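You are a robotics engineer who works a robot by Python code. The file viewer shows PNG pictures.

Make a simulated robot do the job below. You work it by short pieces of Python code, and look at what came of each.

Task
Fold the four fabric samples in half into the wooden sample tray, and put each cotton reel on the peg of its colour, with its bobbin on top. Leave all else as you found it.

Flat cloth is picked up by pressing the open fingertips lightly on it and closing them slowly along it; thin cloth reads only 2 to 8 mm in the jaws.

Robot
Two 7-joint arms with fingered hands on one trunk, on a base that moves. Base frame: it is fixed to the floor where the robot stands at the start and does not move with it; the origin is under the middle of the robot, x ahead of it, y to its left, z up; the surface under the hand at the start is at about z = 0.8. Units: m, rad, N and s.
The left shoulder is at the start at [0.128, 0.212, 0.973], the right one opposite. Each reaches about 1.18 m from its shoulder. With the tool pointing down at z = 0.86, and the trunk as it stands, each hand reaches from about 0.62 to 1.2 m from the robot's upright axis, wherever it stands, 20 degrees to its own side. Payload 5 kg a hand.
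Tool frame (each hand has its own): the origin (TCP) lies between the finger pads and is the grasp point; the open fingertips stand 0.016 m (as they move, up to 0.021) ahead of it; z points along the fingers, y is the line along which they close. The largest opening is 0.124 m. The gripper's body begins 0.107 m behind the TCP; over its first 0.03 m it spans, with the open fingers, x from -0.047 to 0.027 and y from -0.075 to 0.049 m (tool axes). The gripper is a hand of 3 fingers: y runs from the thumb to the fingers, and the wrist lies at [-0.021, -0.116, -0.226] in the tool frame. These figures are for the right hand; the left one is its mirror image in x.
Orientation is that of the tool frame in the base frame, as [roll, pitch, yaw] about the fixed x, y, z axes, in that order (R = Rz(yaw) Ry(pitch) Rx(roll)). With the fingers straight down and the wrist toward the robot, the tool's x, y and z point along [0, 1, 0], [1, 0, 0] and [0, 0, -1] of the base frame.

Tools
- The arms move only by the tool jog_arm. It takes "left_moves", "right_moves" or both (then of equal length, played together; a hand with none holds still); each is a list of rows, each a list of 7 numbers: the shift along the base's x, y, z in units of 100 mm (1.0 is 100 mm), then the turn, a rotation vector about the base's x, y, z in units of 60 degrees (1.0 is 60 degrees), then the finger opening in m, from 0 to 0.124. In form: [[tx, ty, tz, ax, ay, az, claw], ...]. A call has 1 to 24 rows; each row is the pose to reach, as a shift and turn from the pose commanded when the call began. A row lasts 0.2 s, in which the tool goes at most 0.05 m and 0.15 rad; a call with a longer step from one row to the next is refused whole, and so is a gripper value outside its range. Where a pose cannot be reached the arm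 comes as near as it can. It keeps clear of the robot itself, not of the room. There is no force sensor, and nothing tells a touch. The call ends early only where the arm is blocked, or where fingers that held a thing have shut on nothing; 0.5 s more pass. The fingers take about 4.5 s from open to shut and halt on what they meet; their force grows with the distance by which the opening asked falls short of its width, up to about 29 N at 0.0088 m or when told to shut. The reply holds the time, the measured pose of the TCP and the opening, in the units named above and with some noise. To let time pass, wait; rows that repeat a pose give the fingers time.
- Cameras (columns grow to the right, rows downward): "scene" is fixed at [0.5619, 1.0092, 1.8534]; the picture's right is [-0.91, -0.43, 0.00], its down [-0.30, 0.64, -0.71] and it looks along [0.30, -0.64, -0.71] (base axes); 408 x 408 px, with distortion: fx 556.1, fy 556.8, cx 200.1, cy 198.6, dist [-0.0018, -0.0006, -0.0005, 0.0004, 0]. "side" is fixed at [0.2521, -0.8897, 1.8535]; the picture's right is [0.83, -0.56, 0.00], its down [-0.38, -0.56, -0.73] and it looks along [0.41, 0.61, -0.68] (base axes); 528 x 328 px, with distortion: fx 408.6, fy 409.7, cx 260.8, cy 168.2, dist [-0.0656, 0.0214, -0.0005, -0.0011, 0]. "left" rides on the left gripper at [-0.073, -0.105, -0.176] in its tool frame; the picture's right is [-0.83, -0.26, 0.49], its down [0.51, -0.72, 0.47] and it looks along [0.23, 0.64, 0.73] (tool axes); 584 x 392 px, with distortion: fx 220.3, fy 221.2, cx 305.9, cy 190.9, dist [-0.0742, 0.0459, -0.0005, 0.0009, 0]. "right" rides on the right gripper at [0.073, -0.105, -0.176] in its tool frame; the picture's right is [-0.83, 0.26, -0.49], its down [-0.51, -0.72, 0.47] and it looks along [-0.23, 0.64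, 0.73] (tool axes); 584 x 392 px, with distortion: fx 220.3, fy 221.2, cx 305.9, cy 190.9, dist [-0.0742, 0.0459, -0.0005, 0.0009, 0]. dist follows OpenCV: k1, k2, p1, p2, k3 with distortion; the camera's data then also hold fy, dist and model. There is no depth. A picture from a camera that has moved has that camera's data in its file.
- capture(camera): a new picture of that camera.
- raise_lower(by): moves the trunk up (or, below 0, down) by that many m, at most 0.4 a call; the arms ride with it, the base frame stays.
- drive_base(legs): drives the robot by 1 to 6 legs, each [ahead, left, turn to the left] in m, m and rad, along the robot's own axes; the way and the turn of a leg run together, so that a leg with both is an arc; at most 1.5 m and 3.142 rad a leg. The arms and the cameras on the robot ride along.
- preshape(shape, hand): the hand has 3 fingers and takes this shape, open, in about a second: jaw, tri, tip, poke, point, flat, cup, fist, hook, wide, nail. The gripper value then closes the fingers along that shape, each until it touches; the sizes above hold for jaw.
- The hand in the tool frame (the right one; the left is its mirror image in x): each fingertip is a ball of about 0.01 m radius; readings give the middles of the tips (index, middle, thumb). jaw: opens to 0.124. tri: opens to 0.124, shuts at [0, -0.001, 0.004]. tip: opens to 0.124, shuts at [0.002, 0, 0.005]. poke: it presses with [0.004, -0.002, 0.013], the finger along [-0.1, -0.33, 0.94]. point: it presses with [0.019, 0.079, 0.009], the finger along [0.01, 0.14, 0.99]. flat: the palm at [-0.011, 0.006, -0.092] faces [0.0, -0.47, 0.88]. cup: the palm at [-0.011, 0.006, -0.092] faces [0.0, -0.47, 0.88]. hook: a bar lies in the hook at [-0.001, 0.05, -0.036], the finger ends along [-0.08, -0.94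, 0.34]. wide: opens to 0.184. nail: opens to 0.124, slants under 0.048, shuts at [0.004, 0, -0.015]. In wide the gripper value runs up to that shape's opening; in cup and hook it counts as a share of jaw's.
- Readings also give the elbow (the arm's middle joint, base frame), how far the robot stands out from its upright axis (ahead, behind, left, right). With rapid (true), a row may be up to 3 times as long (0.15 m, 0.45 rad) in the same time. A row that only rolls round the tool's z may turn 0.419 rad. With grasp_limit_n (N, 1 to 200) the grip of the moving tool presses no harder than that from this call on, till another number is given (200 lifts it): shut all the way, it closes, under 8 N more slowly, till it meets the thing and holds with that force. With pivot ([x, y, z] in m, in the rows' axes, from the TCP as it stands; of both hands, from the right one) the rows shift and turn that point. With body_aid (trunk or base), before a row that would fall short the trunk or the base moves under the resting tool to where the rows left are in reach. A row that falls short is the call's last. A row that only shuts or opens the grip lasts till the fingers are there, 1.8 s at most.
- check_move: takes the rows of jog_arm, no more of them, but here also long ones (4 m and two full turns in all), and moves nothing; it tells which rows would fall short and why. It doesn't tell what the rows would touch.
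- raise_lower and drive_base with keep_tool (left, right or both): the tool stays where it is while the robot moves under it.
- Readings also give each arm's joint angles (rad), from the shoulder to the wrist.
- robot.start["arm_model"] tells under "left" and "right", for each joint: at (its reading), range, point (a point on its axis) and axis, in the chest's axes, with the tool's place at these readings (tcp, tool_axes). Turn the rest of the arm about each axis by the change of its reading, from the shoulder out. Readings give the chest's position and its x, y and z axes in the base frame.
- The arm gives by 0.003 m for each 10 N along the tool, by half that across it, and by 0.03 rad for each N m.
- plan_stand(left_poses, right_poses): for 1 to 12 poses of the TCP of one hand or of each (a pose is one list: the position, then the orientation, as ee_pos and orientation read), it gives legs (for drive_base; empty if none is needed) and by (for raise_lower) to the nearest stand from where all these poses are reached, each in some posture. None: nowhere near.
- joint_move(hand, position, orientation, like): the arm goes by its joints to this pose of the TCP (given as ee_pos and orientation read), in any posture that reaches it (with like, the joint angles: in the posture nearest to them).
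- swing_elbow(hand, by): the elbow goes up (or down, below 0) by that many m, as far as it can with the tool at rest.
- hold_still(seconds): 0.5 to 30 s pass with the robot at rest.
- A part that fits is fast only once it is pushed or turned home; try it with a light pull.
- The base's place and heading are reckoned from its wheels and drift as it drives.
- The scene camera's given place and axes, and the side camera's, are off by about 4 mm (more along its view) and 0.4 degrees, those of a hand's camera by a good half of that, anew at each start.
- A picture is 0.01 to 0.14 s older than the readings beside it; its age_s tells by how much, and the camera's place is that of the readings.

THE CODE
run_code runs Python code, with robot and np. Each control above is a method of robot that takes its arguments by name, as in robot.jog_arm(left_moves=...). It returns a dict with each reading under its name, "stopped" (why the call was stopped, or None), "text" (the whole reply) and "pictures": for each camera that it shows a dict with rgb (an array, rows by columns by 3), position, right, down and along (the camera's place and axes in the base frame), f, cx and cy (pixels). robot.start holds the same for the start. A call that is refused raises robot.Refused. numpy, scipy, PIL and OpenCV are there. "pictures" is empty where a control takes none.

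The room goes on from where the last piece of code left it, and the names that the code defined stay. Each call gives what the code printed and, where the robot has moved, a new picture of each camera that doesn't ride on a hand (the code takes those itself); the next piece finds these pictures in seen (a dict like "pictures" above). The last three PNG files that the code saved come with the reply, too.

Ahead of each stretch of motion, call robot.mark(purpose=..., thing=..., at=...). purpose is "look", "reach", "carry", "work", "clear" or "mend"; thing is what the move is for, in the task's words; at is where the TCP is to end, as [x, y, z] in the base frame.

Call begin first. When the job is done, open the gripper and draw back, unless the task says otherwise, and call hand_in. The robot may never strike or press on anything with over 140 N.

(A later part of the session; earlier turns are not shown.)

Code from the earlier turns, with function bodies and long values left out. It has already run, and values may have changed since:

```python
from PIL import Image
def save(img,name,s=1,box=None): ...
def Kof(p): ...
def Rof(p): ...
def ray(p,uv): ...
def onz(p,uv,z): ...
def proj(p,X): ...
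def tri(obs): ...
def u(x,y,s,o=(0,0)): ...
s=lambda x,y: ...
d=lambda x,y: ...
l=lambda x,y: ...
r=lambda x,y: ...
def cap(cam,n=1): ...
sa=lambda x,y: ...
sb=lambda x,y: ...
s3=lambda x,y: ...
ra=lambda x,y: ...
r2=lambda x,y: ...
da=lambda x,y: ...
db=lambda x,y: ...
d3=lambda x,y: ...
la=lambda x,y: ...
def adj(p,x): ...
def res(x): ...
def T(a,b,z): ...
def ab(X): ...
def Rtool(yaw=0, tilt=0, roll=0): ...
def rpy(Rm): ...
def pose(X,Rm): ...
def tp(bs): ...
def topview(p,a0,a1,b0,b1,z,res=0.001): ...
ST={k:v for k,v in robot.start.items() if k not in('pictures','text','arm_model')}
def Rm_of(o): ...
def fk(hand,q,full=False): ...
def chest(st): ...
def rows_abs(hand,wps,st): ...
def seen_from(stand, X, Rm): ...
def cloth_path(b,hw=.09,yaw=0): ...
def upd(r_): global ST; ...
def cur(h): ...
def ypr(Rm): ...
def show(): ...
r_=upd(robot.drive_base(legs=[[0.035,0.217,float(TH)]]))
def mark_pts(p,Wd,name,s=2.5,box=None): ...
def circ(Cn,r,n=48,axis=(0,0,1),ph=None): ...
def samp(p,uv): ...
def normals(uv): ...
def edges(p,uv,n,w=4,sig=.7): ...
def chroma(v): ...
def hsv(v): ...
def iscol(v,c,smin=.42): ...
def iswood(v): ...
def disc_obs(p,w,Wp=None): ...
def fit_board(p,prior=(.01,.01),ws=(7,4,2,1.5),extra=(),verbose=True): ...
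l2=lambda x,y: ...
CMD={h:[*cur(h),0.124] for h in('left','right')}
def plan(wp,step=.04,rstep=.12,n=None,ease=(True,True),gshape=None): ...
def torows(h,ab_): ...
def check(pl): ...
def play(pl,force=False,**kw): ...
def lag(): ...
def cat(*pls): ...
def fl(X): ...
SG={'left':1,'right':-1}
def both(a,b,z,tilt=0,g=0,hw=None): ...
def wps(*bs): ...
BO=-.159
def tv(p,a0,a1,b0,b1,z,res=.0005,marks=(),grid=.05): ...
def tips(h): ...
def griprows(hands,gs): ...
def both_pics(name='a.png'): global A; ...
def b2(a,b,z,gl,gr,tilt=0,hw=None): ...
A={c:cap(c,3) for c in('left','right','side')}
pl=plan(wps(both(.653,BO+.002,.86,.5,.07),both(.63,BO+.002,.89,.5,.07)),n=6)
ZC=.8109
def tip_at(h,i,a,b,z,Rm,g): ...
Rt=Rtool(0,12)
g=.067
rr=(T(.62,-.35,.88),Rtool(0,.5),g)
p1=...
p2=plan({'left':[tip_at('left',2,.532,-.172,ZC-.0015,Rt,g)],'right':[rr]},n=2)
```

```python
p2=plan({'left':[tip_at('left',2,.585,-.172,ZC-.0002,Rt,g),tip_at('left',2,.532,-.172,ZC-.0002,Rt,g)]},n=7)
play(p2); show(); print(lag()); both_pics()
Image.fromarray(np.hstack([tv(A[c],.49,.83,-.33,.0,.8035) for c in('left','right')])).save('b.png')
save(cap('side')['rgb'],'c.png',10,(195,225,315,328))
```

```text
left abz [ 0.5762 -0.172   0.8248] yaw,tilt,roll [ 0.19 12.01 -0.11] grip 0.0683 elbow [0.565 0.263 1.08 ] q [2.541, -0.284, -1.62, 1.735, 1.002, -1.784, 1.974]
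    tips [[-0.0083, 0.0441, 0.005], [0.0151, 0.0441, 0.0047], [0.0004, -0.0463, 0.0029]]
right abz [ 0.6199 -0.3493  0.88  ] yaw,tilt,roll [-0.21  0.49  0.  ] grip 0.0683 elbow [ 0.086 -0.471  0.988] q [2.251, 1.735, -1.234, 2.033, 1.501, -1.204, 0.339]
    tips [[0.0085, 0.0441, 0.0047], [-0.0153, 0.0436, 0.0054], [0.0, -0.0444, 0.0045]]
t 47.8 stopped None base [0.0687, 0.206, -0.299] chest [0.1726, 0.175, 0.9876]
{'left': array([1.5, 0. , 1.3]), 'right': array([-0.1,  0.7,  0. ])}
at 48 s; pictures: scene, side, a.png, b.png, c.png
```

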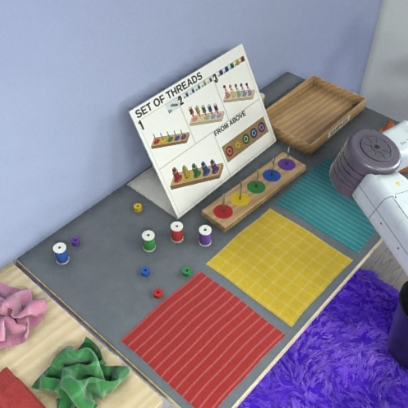

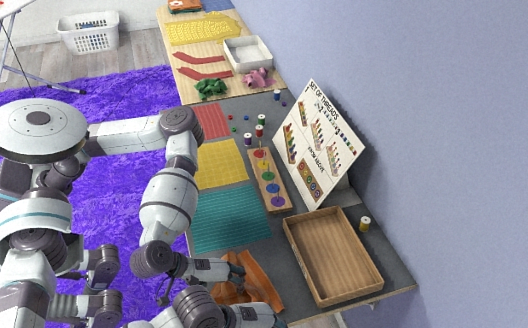

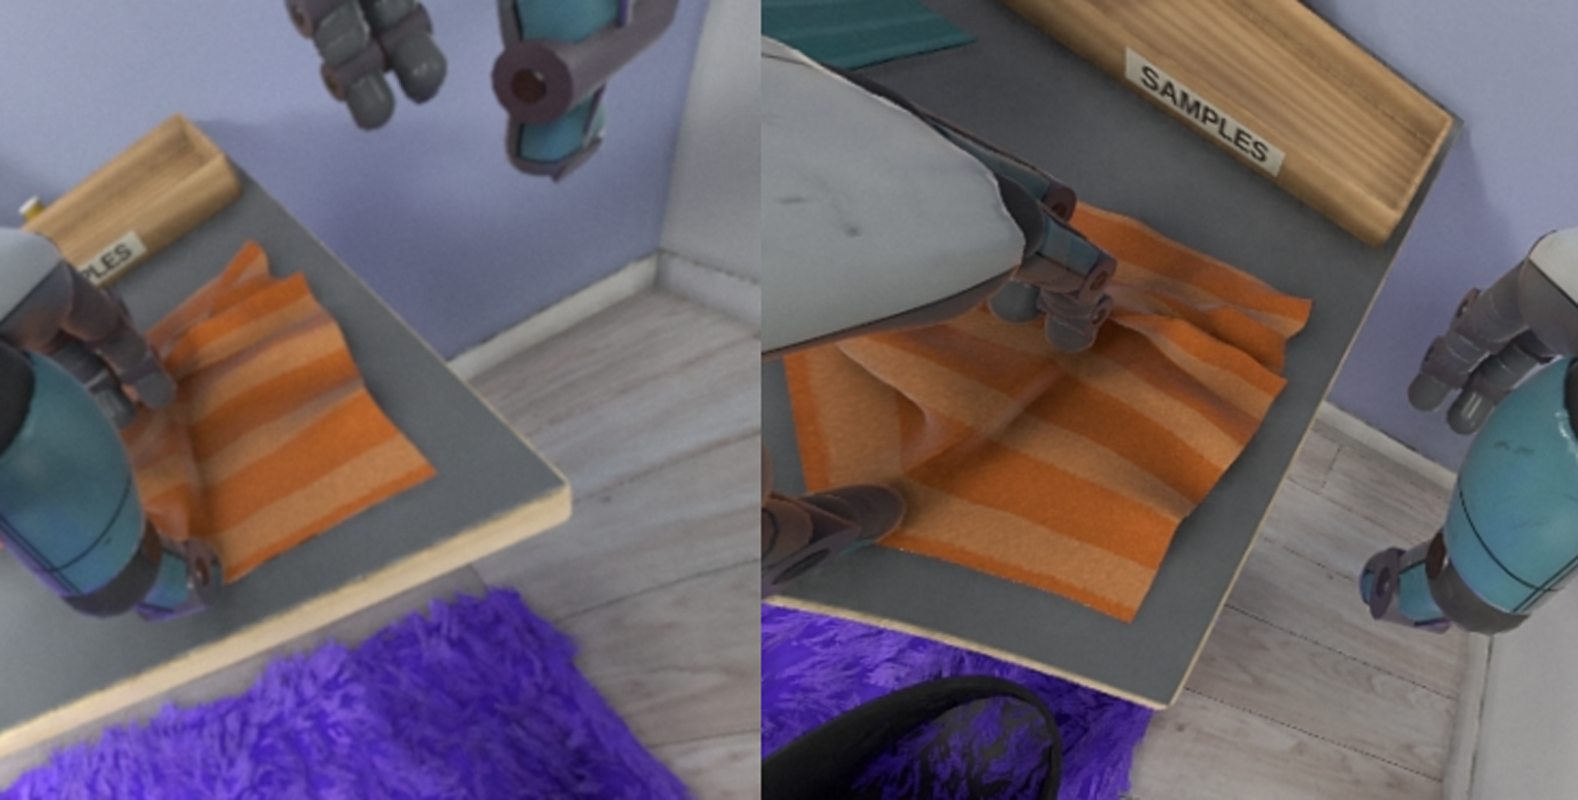

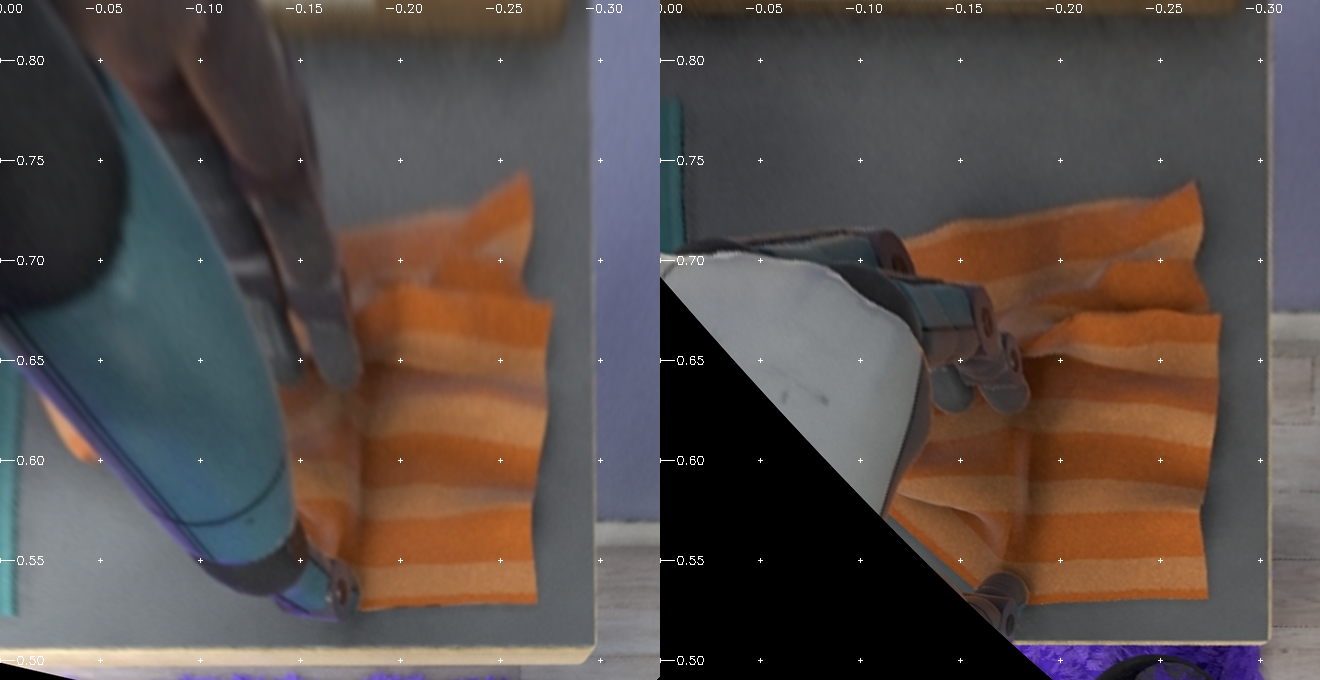

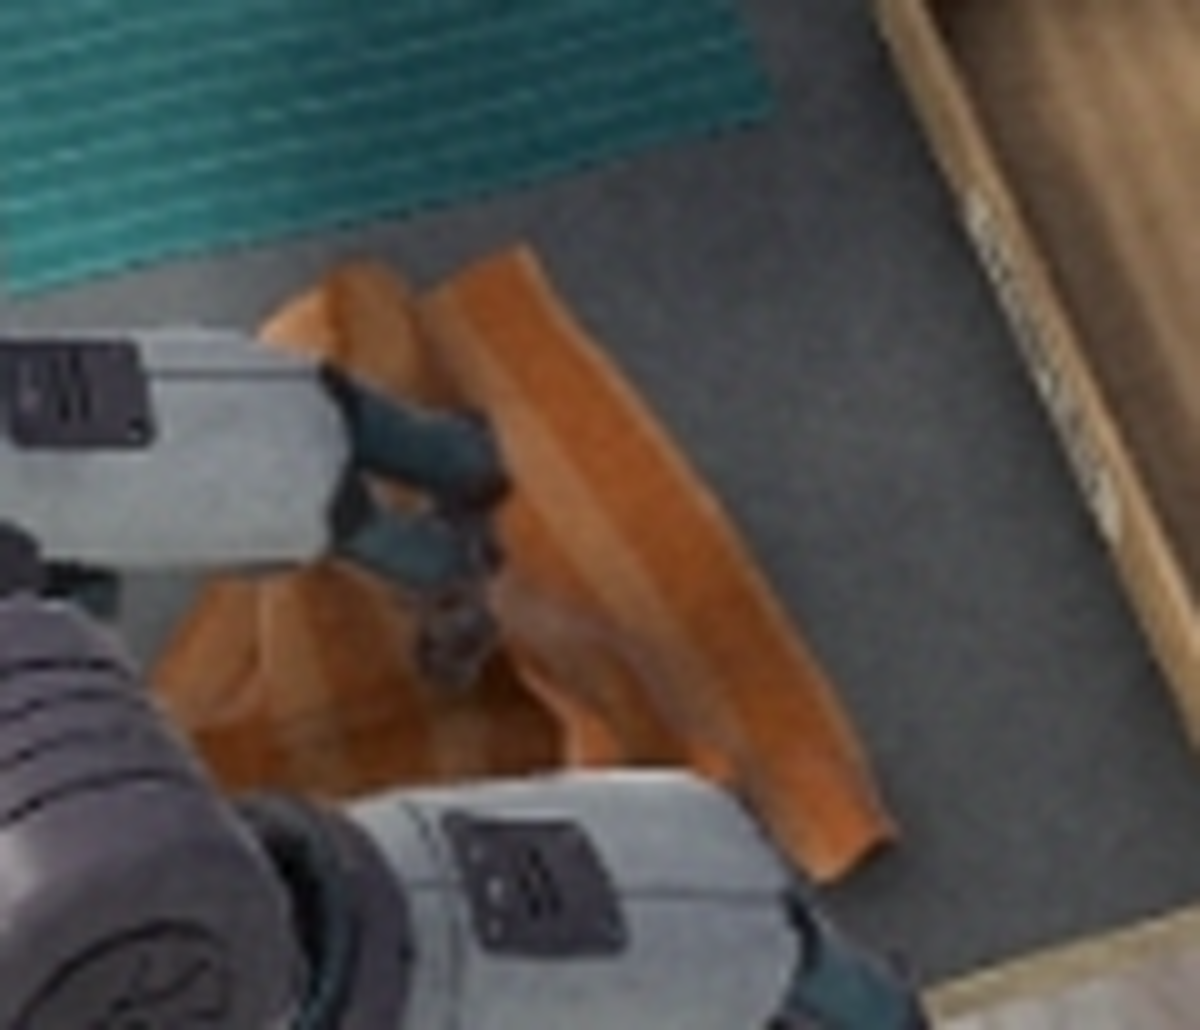

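```python
p1=plan({'left':[tip_at('left',2,.533,-.168,.835,Rt,g),tip_at('left',2,.56,-.10,.85,Rt,g),tip_at('left',2,.575,-.05,.85,Rt,g)],
         'right':[(T(.615,-.348,.878),Rtool(0,.5),g),(T(.595,-.30,.87),Rtool(0,.5),g),(T(.58,-.25,.86),Rtool(0,.5),g)]},step=.03)
play(p1); show(); print(lag()); both_pics()
Image.fromarray(np.hstack([tv(A[c],.49,.83,-.33,.0,.8035) for c in('left','right')])).save('b.png')
```

```text
left abz [ 0.6184 -0.0503  0.8619] yaw,tilt,roll [ 0.14 12.3   0.  ] grip 0.0683 elbow [0.589 0.391 1.101] q [2.574, -0.007, -1.585, 1.963, 1.018, -1.777, 1.916]
    tips [[-0.0083, 0.0441, 0.005], [0.0151, 0.0441, 0.0047], [0.0009, -0.045, 0.0036]]
right abz [ 0.5799 -0.2492  0.8595] yaw,tilt,roll [-0.21  0.61  0.  ] grip 0.0683 elbow [ 0.078 -0.471  0.988] q [2.232, 1.754, -1.223, 2.29, 1.412, -1.218, 0.595]
    tips [[0.0085, 0.0441, 0.0047], [-0.0153, 0.0436, 0.0054], [0.0, -0.0444, 0.0045]]
t 49.7 stopped None base [0.0687, 0.2061, -0.299] chest [0.1731, 0.1747, 0.986]
{'left': array([ 0.6, -0.3, -0.9]), 'right': array([-0.1,  0.8, -0.5])}
at 50 s; pictures: scene, side, a.png, b.png
```

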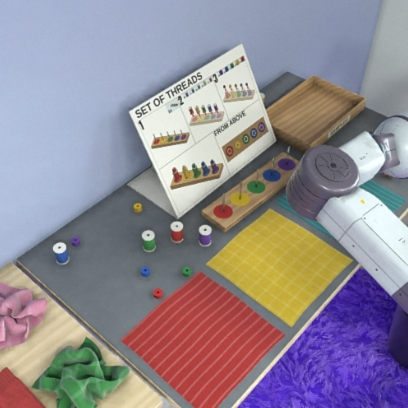

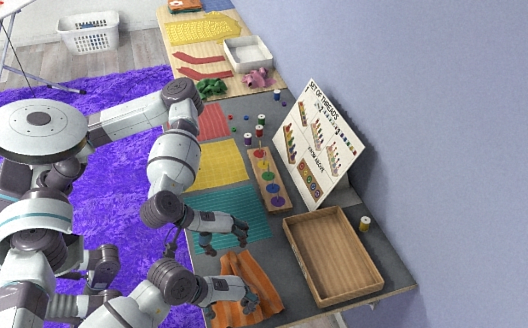

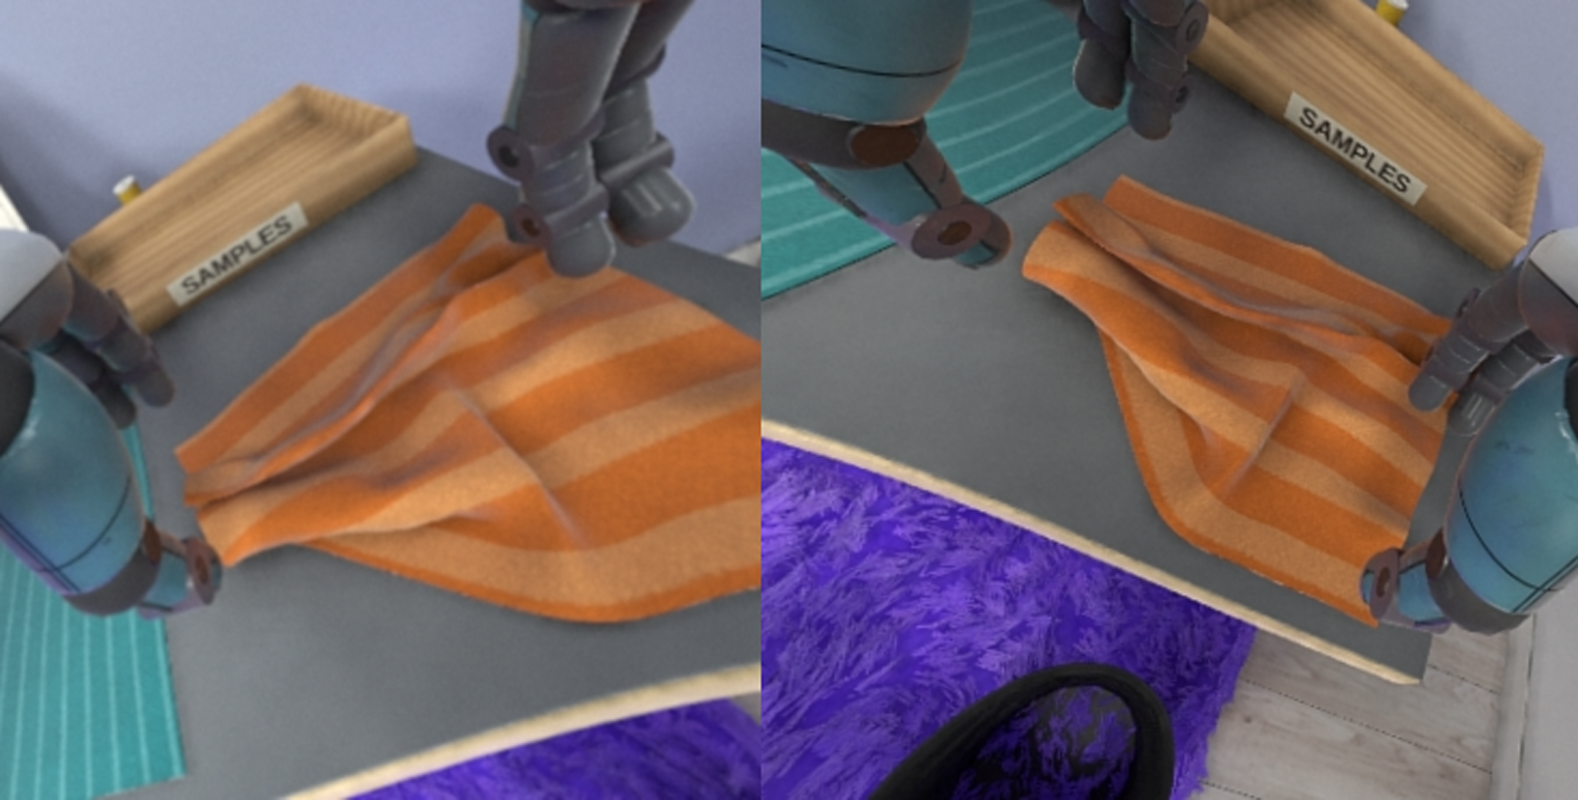

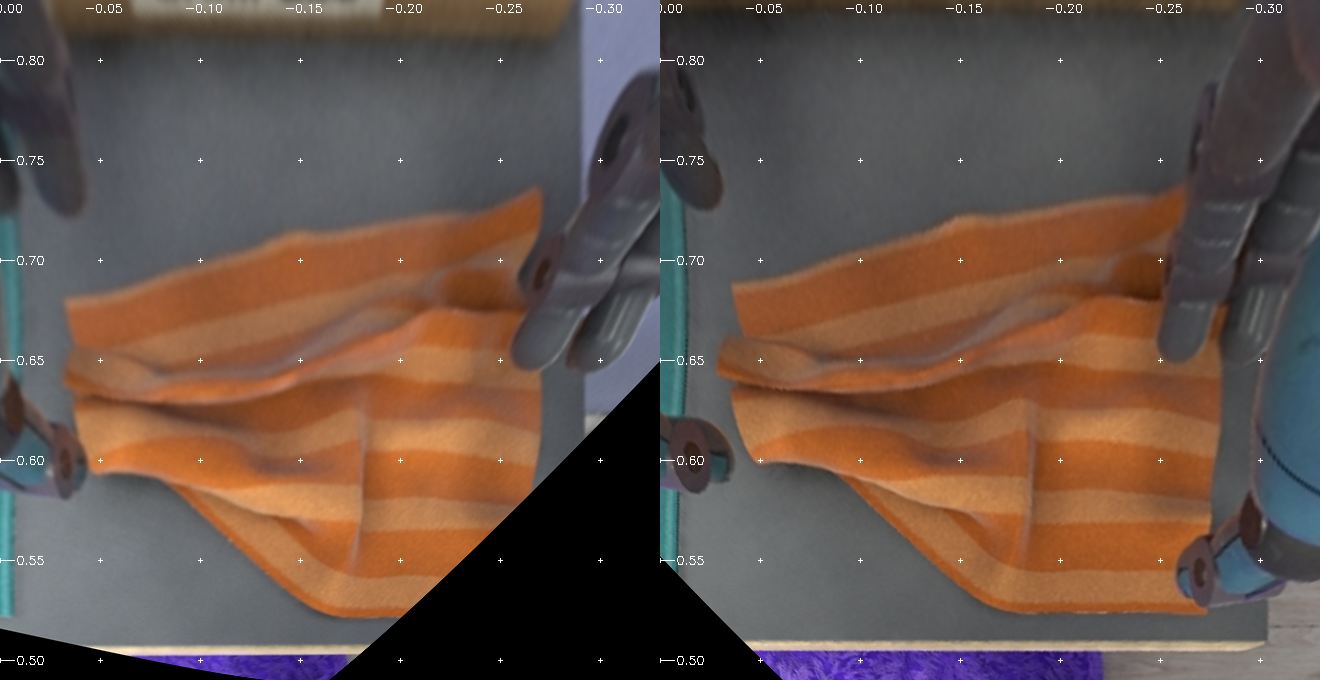

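```python
rr=(T(.58,-.30,.865),Rtool(0,.5),g)
p1=plan({'left':[tip_at('left',2,.570,-.105,.835,Rt,g),tip_at('left',2,.573,-.113,.820,Rt,g),tip_at('left',2,.573,-.113,ZC-.0002,Rt,g)],'right':[(T(.58,-.295,.865),Rtool(0,.5),g),rr,rr]},step=.018)
robot.mark(purpose='mend',thing='orange fabric sample (draw its near edge straight)',at=fl(tip_at('left',2,.522,-.098,ZC,Rt,g)[0]))
play(p1); print(lag())
p2=plan({'left':[tip_at('left',2,.548,-.102,ZC-.0002,Rt,g),tip_at('left',2,.520,-.098,ZC-.0002,Rt,g)]},n=6)
play(p2); print(lag())
p3=plan({'left':[tip_at('left',2,.522,-.094,.83,Rt,g),tip_at('left',2,.55,-.045,.845,Rt,g)],'right':[(T(.58,-.295,.863),Rtool(0,.5),g),(T(.575,-.25,.85),Rtool(0,.5),g)]},step=.022)
play(p3); show(); both_pics()
Image.fromarray(np.hstack([tv(A[c],.49,.83,-.33,.0,.8035) for c in('left','right')])).save('b.png')
```

```text
{'left': array([ 0. , -1.2,  1.5]), 'right': array([-0.3,  0.7, -0.3])}
{'left': array([ 2.3, -0.6,  1.5]), 'right': array([ 0.3,  0.7, -0.6])}
left abz [ 0.5932 -0.0459  0.857 ] yaw,tilt,roll [ 0.14 12.3   0.11] grip 0.0672 elbow [0.589 0.387 1.1  ] q [2.576, -0.017, -1.576, 2.016, 1.031, -1.815, 1.963]
    tips [[-0.0077, 0.0437, 0.0053], [0.0162, 0.0432, 0.0047], [-0.0004, -0.0455, 0.0047]]
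right abz [ 0.5755 -0.25    0.85  ] yaw,tilt,roll [-0.21  0.61  0.11] grip 0.0683 elbow [ 0.071 -0.47   0.986] q [2.234, 1.77, -1.239, 2.304, 1.405, -1.201, 0.595]
    tips [[0.0085, 0.0441, 0.0047], [-0.0153, 0.0436, 0.0054], [0.0, -0.0444, 0.0045]]
t 55.0 stopped None base [0.0687, 0.206, -0.299] chest [0.1736, 0.174, 0.9839]
at 55 s; pictures: scene, side, a.png, b.png
```

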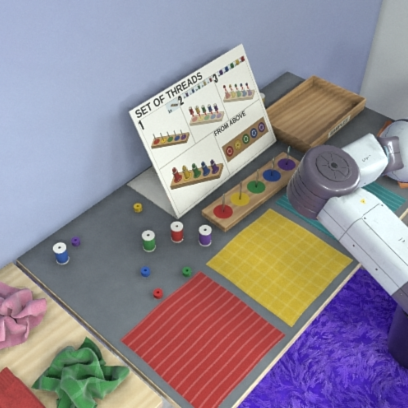

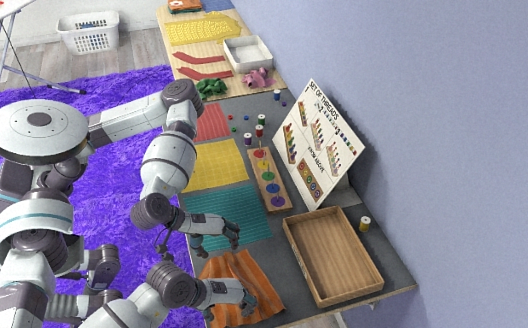

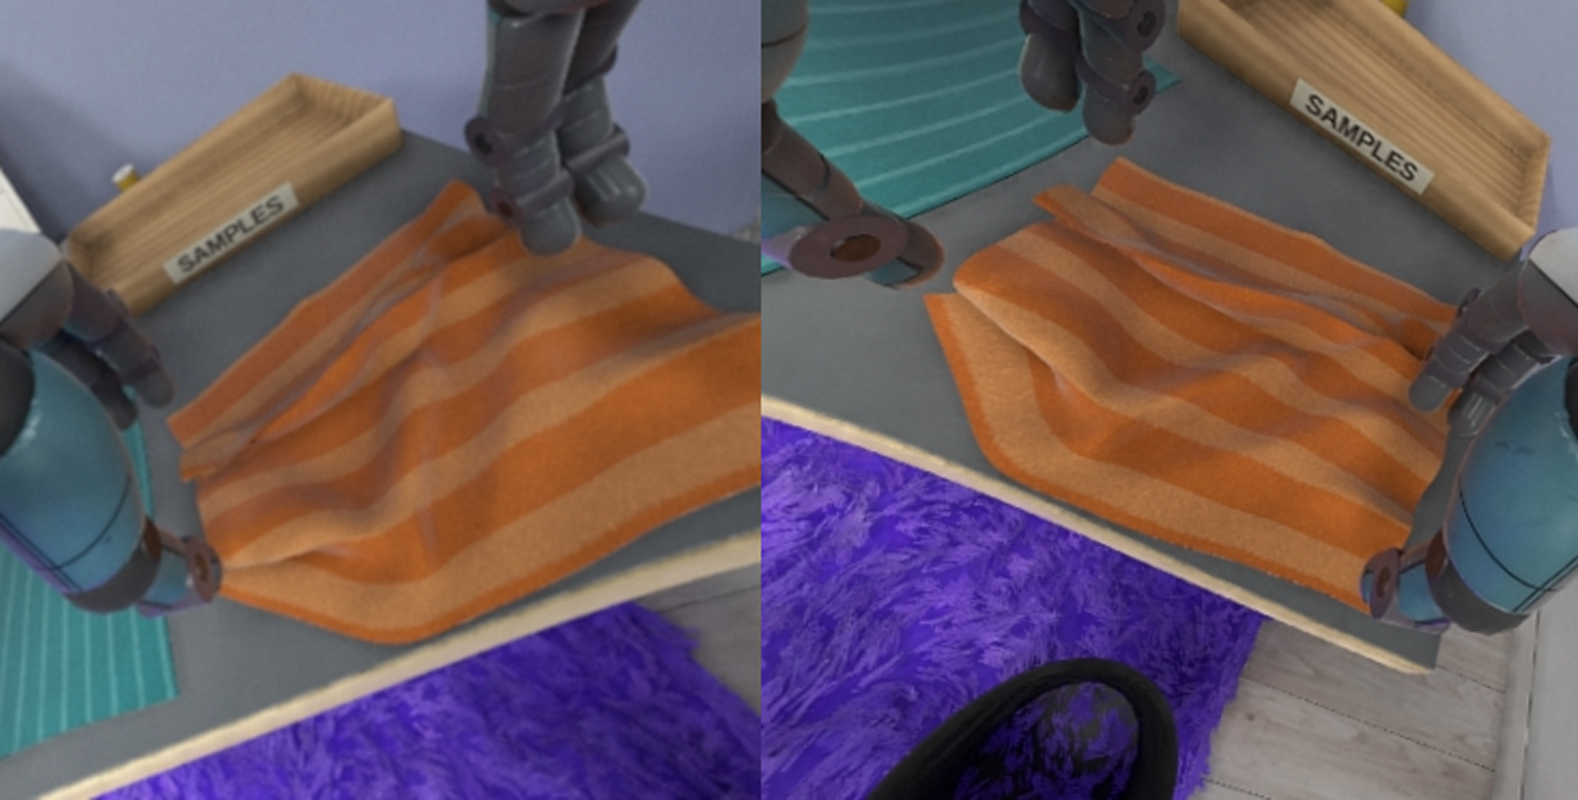

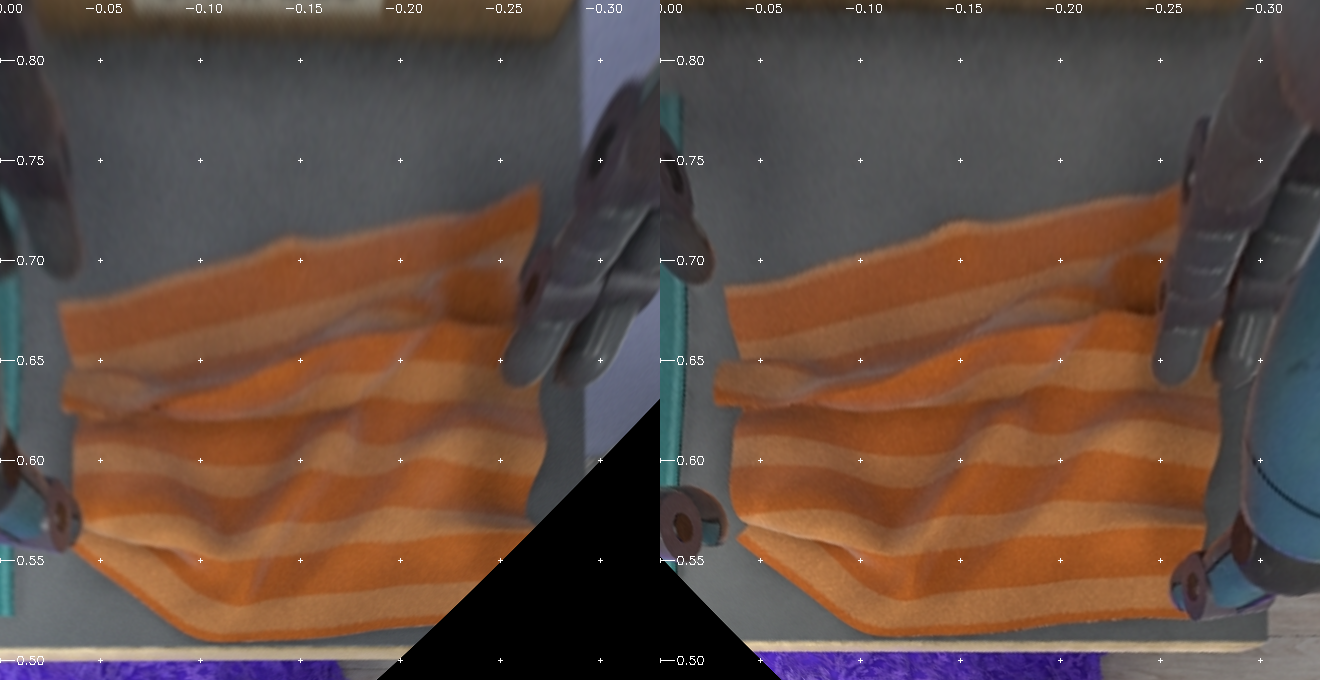

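```python
g=.056; R0=Rtool(0,.7)
robot.mark(purpose='reach',thing='orange fabric sample (near edge)',at=fl(tip_at('right',2,.529,-.244,ZC,R0,g)[0]))
p1=plan({'left':[tip_at('left',2,.546,-.064,.826,Rt,g),tip_at('left',2,.546,-.066,ZC-.0002,Rt,g)],'right':[tip_at('right',2,.53,-.246,.835,R0,g),tip_at('right',2,.529,-.245,.828,R0,g)]},n=5)
play(p1); print(lag(),ST['left_grip_width'],ST['right_grip_width'])
p2=plan({'left':[tip_at('left',2,.531,-.062,ZC-.0004,Rtool(0,9),g),tip_at('left',2,.526,-.061,ZC-.0012,R0,g)],'right':[tip_at('right',2,.529,-.244,.818,R0,g),tip_at('right',2,.529,-.244,ZC-.0015,R0,g)]},n=5)
play(p2); show(); print(lag()); both_pics()
```

```text
{'left': array([ 0.5, -0.7,  1.1]), 'right': array([-0.6,  0.4, -0.6])} 0.0553 0.0553
left abz [ 0.5672 -0.062   0.8166] yaw,tilt,roll [ 0.19  0.89 -0.11] grip 0.0574 elbow [0.591 0.376 1.083] q [2.534, -0.04, -1.592, 1.958, 1.173, -1.724, 1.972]
    tips [[-0.0083, 0.0374, 0.0048], [0.0151, 0.0376, 0.004], [0.0005, -0.0403, 0.0035]]
right abz [ 0.5674 -0.243   0.8159] yaw,tilt,roll [-0.21  0.61  0.  ] grip 0.056 elbow [ 0.059 -0.468  0.992] q [2.18, 1.796, -1.29, 2.344, 1.335, -1.121, 0.634]
    tips [[0.008, 0.0371, 0.0047], [-0.0168, 0.0378, 0.0043], [-0.0002, -0.0386, 0.0042]]
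t 58.1 stopped None base [0.0687, 0.206, -0.299] chest [0.1723, 0.175, 0.9867]
{'left': array([ 2.3, -1. ,  2.8]), 'right': array([-0.5,  1. ,  2.4])}
at 58 s; pictures: scene, side, a.png
```

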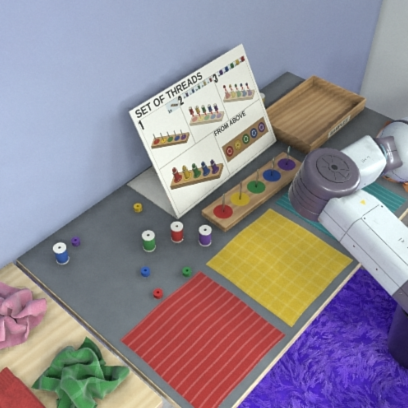

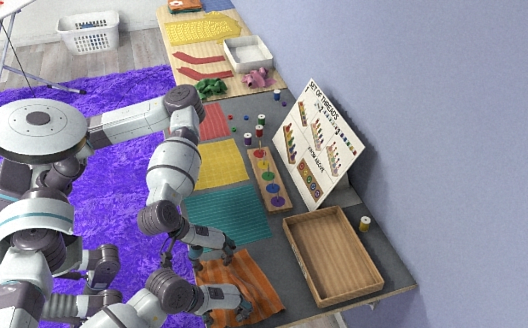

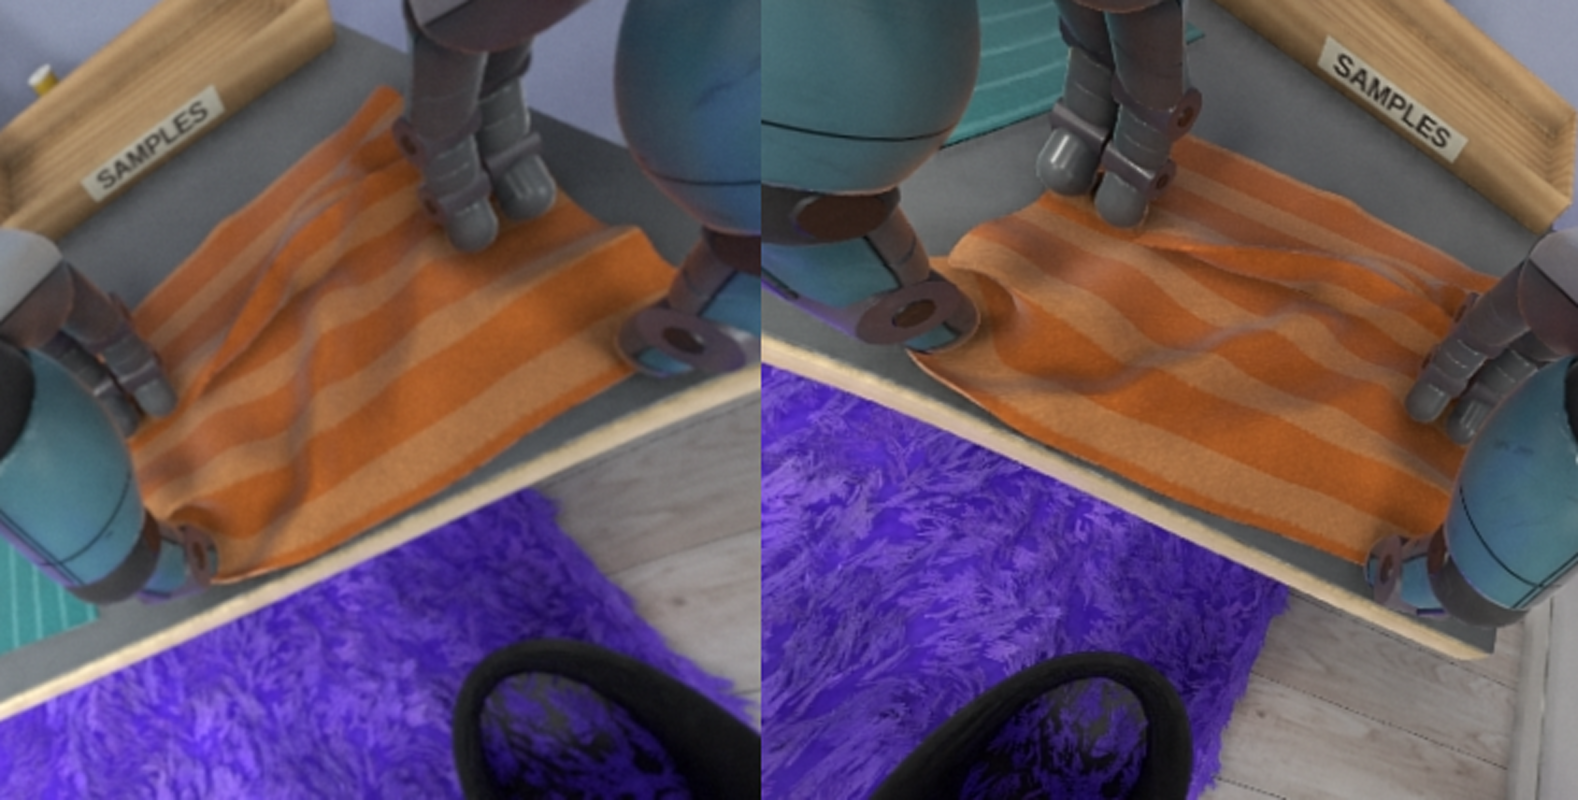

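```python
mk=tips('left')+tips('right')
Image.fromarray(np.hstack([tv(A[c],.49,.75,-.30,-.01,.806,res=.00037,marks=mk) for c in('left','right')])).save('b.png')
save(A['right']['rgb'],'c.png',7,(20,60,240,240))
```

```text
at 58 s; pictures: b.png, c.png
```

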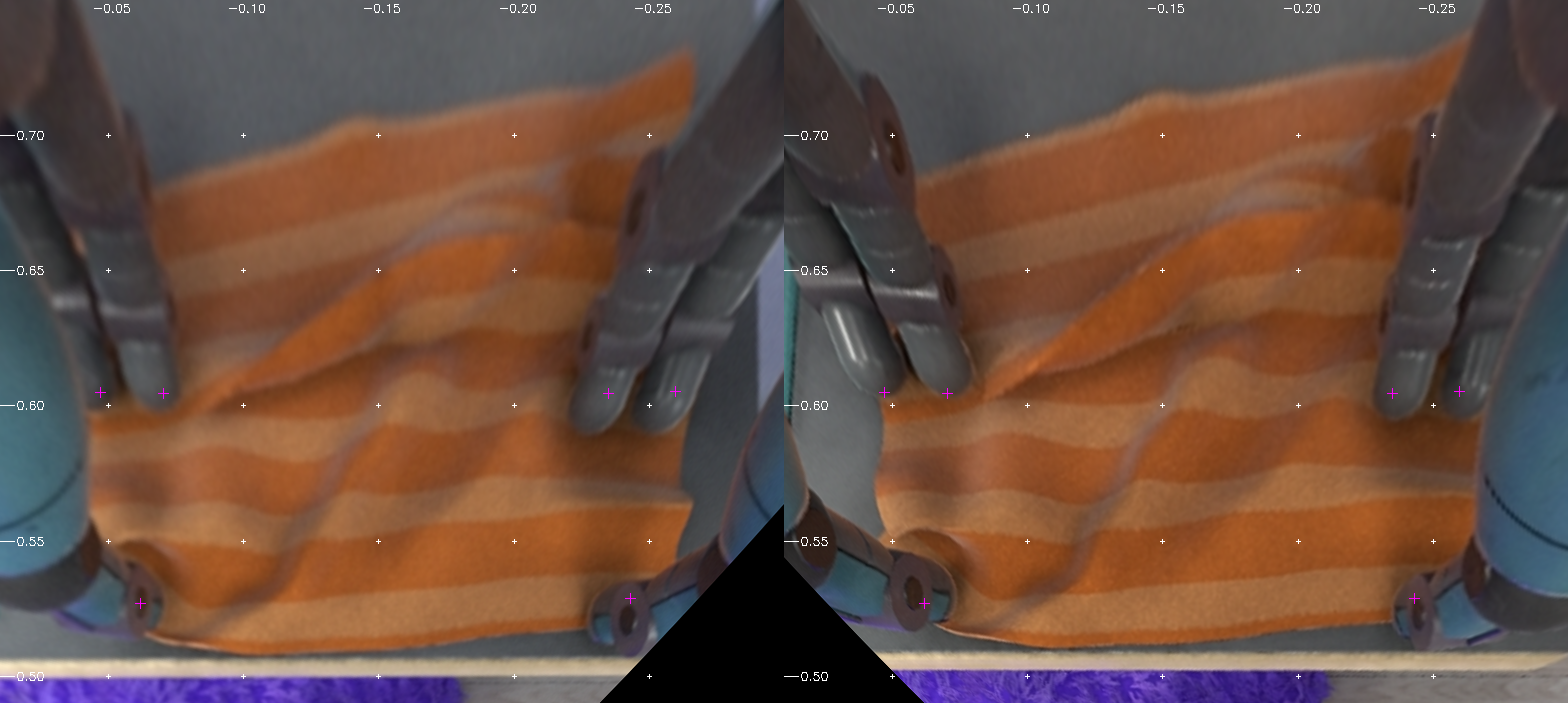

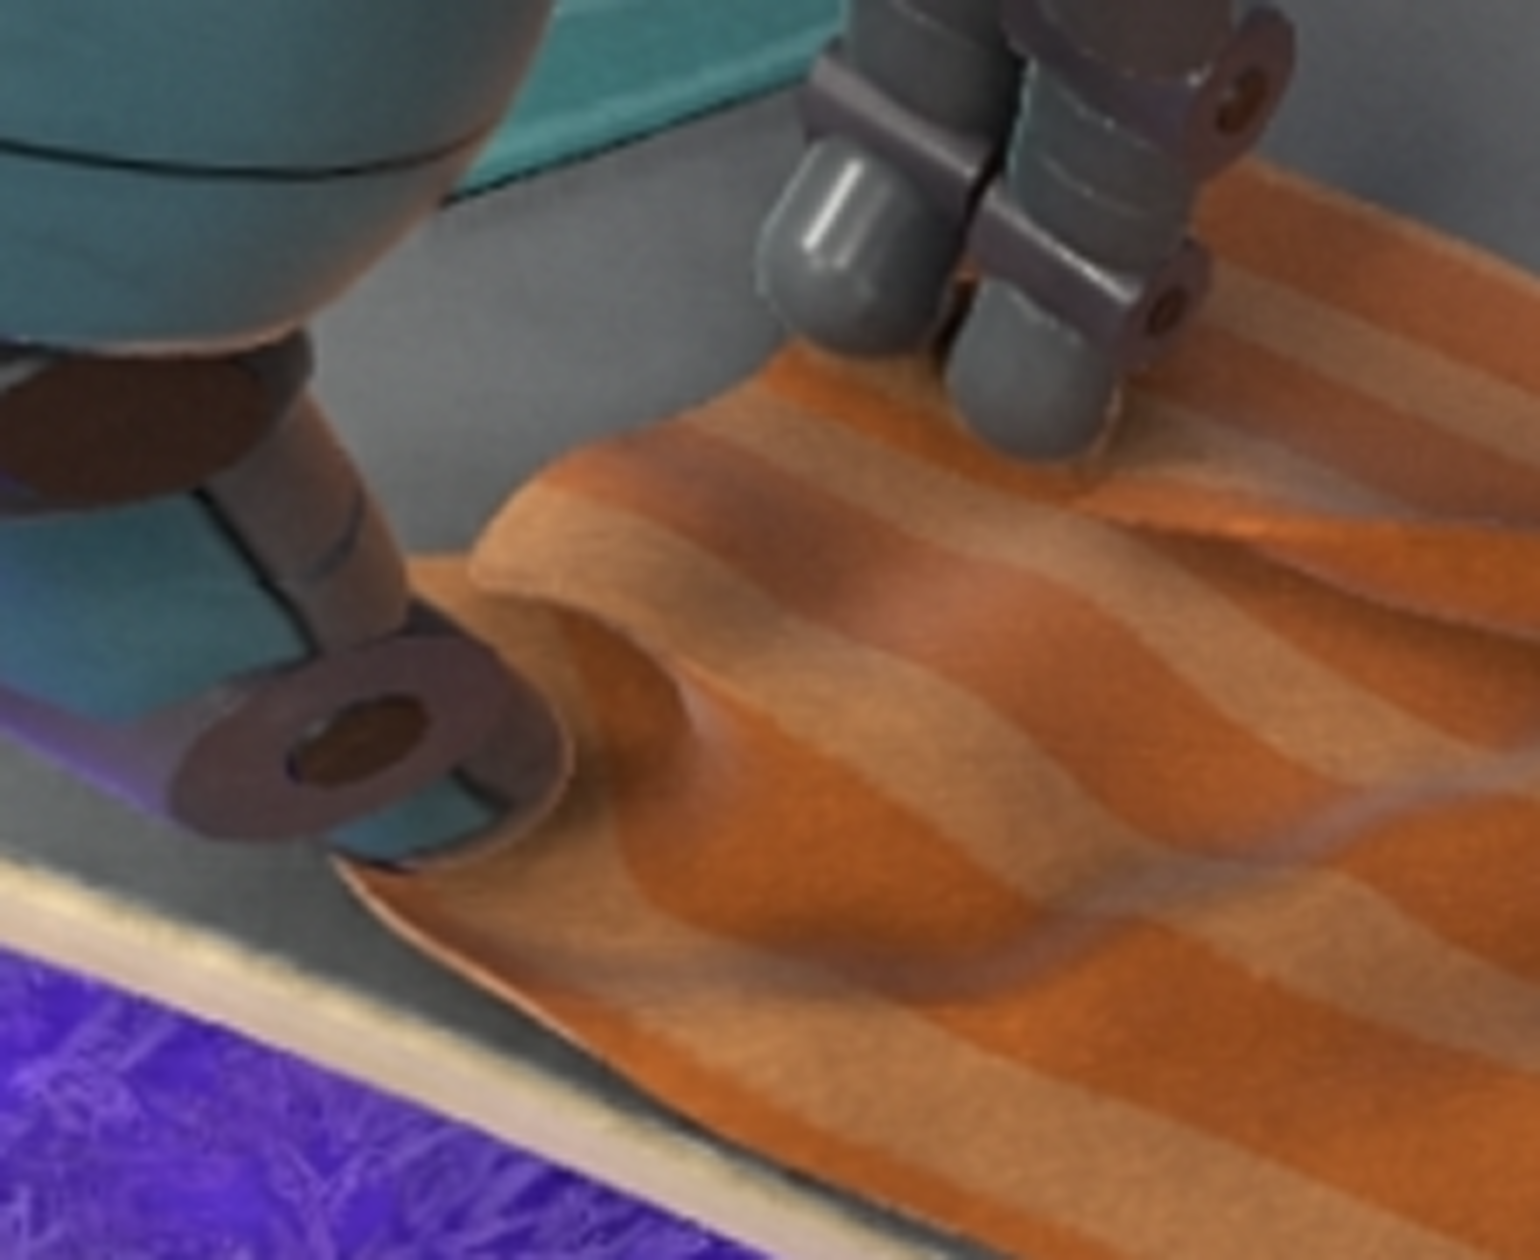

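```python
g2=.037
p1=plan({'left':[tip_at('left',2,.527,-.062,ZC+.0003,Rtool(-3,13),.052),tip_at('left',2,.527,-.062,ZC+.0003,Rtool(-8,14),g2),tip_at('left',2,.527,-.062,ZC+.0003,Rtool(-8,9),g2),tip_at('left',2,.527,-.062,ZC-.0008,Rtool(-8,.7),g2)]},n=9)
play(p1); show(); print(lag()); both_pics()
```

```text
STOPPED stopped in row 8 (left hand): the held thing left the tool; the commanded pose is now the measured one
Traceback (most recent call last):
  File "code40", line 4, in <module>
    play(p1); show(); print(lag()); both_pics()
    ~~~~^^^^
  File "code14", line 44, in play
    raise RuntimeError('stopped')
RuntimeError: stopped
at 60 s; pictures: scene, side
```

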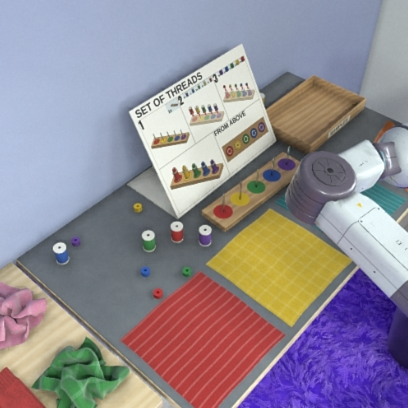

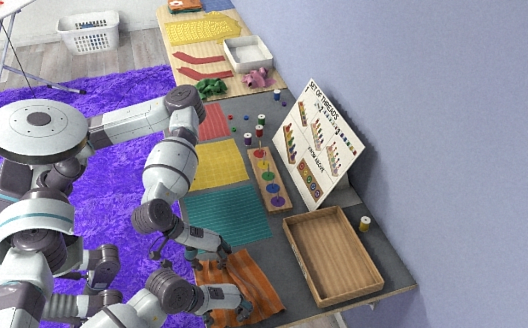

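```python
show(); print(lag()); both_pics(); print(r_['text'][:0])
```

```text
left abz [ 0.558  -0.0668  0.8184] yaw,tilt,roll [-7.83  3.82 -0.34] grip 0.0381 elbow [0.593 0.384 1.078] q [2.527, -0.024, -1.583, 2.016, 1.091, -1.686, 1.89]
    tips [[-0.0092, 0.0279, 0.0049], [0.0148, 0.0279, 0.0046], [-0.0001, -0.0322, 0.0046]]
right abz [ 0.5679 -0.2436  0.8169] yaw,tilt,roll [-0.21  0.89 -0.11] grip 0.056 elbow [ 0.059 -0.467  0.99 ] q [2.19, 1.798, -1.293, 2.346, 1.333, -1.124, 0.634]
    tips [[0.008, 0.0371, 0.0047], [-0.0147, 0.0385, 0.0048], [-0.0002, -0.0386, 0.0042]]
t 60.4 stopped stopped in row 8 (left hand): the held thing left the tool; the commanded pose is now the measured one base [0.0687, 0.206, -0.299] chest [0.173, 0.1747, 0.9849]
{'left': array([0., 0., 0.]), 'right': array([-0. ,  0.4,  3.4])}
at 60 s; pictures: a.png
```

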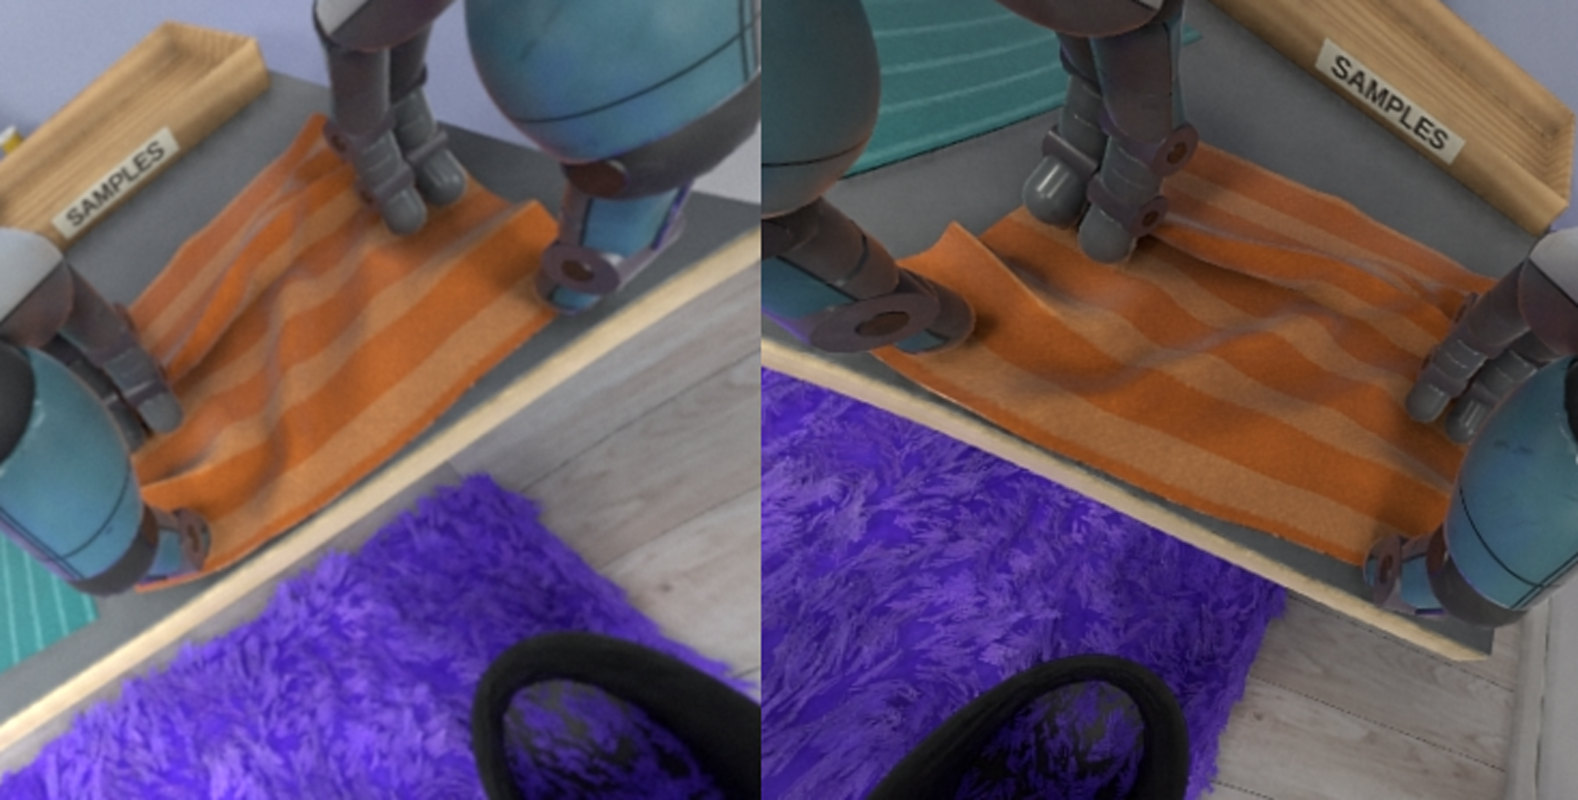

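```python
def play(pl,force=False,**kw):
    N=len(next(iter(pl.values())))
    if not force:
        t=check(pl)
        if not t.startswith('every row'): raise RuntimeError(t)
    for i in range(0,N,24):
        r_=upd(robot.jog_arm(**{h+'_moves':torows(h,pl[h][i:i+24]) for h in pl},**kw))
        for h in pl: CMD[h]=list(pl[h][min(i+24,N)-1])
        if r_['stopped']:
            print('STOPPED',r_['stopped'])
            for h in SG: CMD[h][:2]=cur(h)
            show()
            raise RuntimeError('stopped')
    return r_
CMD['right'][:2]=cur('right')
pl={'left':[(T(.558,-.0665,.8142),Rtool(-8,.7),.042)]*2,'right':[(T(.5675,-.2436,.8140),Rtool(0,.7),.056)]*2}
play(pl,force=True); print(lag())
play(griprows(SG,[0,0]),force=True); show(); print(lag()); both_pics()
```

```text
{'left': array([-0.3,  0.3,  1.7]), 'right': array([-0.2, -0. ,  1.8])}
left abz [ 0.5556 -0.0662  0.8158] yaw,tilt,roll [-7.88  0.72  0.  ] grip 0.0 elbow [0.596 0.385 1.071] q [2.512, -0.021, -1.569, 1.995, 1.133, -1.679, 1.859]
    tips [[-0.009, -0.0011, 0.0044], [0.0141, -0.0022, 0.002], [-0.0006, -0.0195, 0.0039]]
right abz [ 0.5666 -0.2429  0.8157] yaw,tilt,roll [-0.09  0.38  0.17] grip 0.0192 elbow [ 0.059 -0.468  0.99 ] q [2.189, 1.796, -1.292, 2.342, 1.344, -1.124, 0.627]
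    tips [[0.0086, 0.0237, 0.0039], [-0.0158, 0.0373, 0.0037], [0.0005, -0.0009, 0.0011]]
t 67.1 stopped None base [0.0687, 0.2061, -0.299] chest [0.1725, 0.1752, 0.9853]
{'left': array([-2.4,  0.3,  1.6]), 'right': array([-0.9,  0.7,  1.7])}
at 67 s; pictures: scene, side, a.png
```

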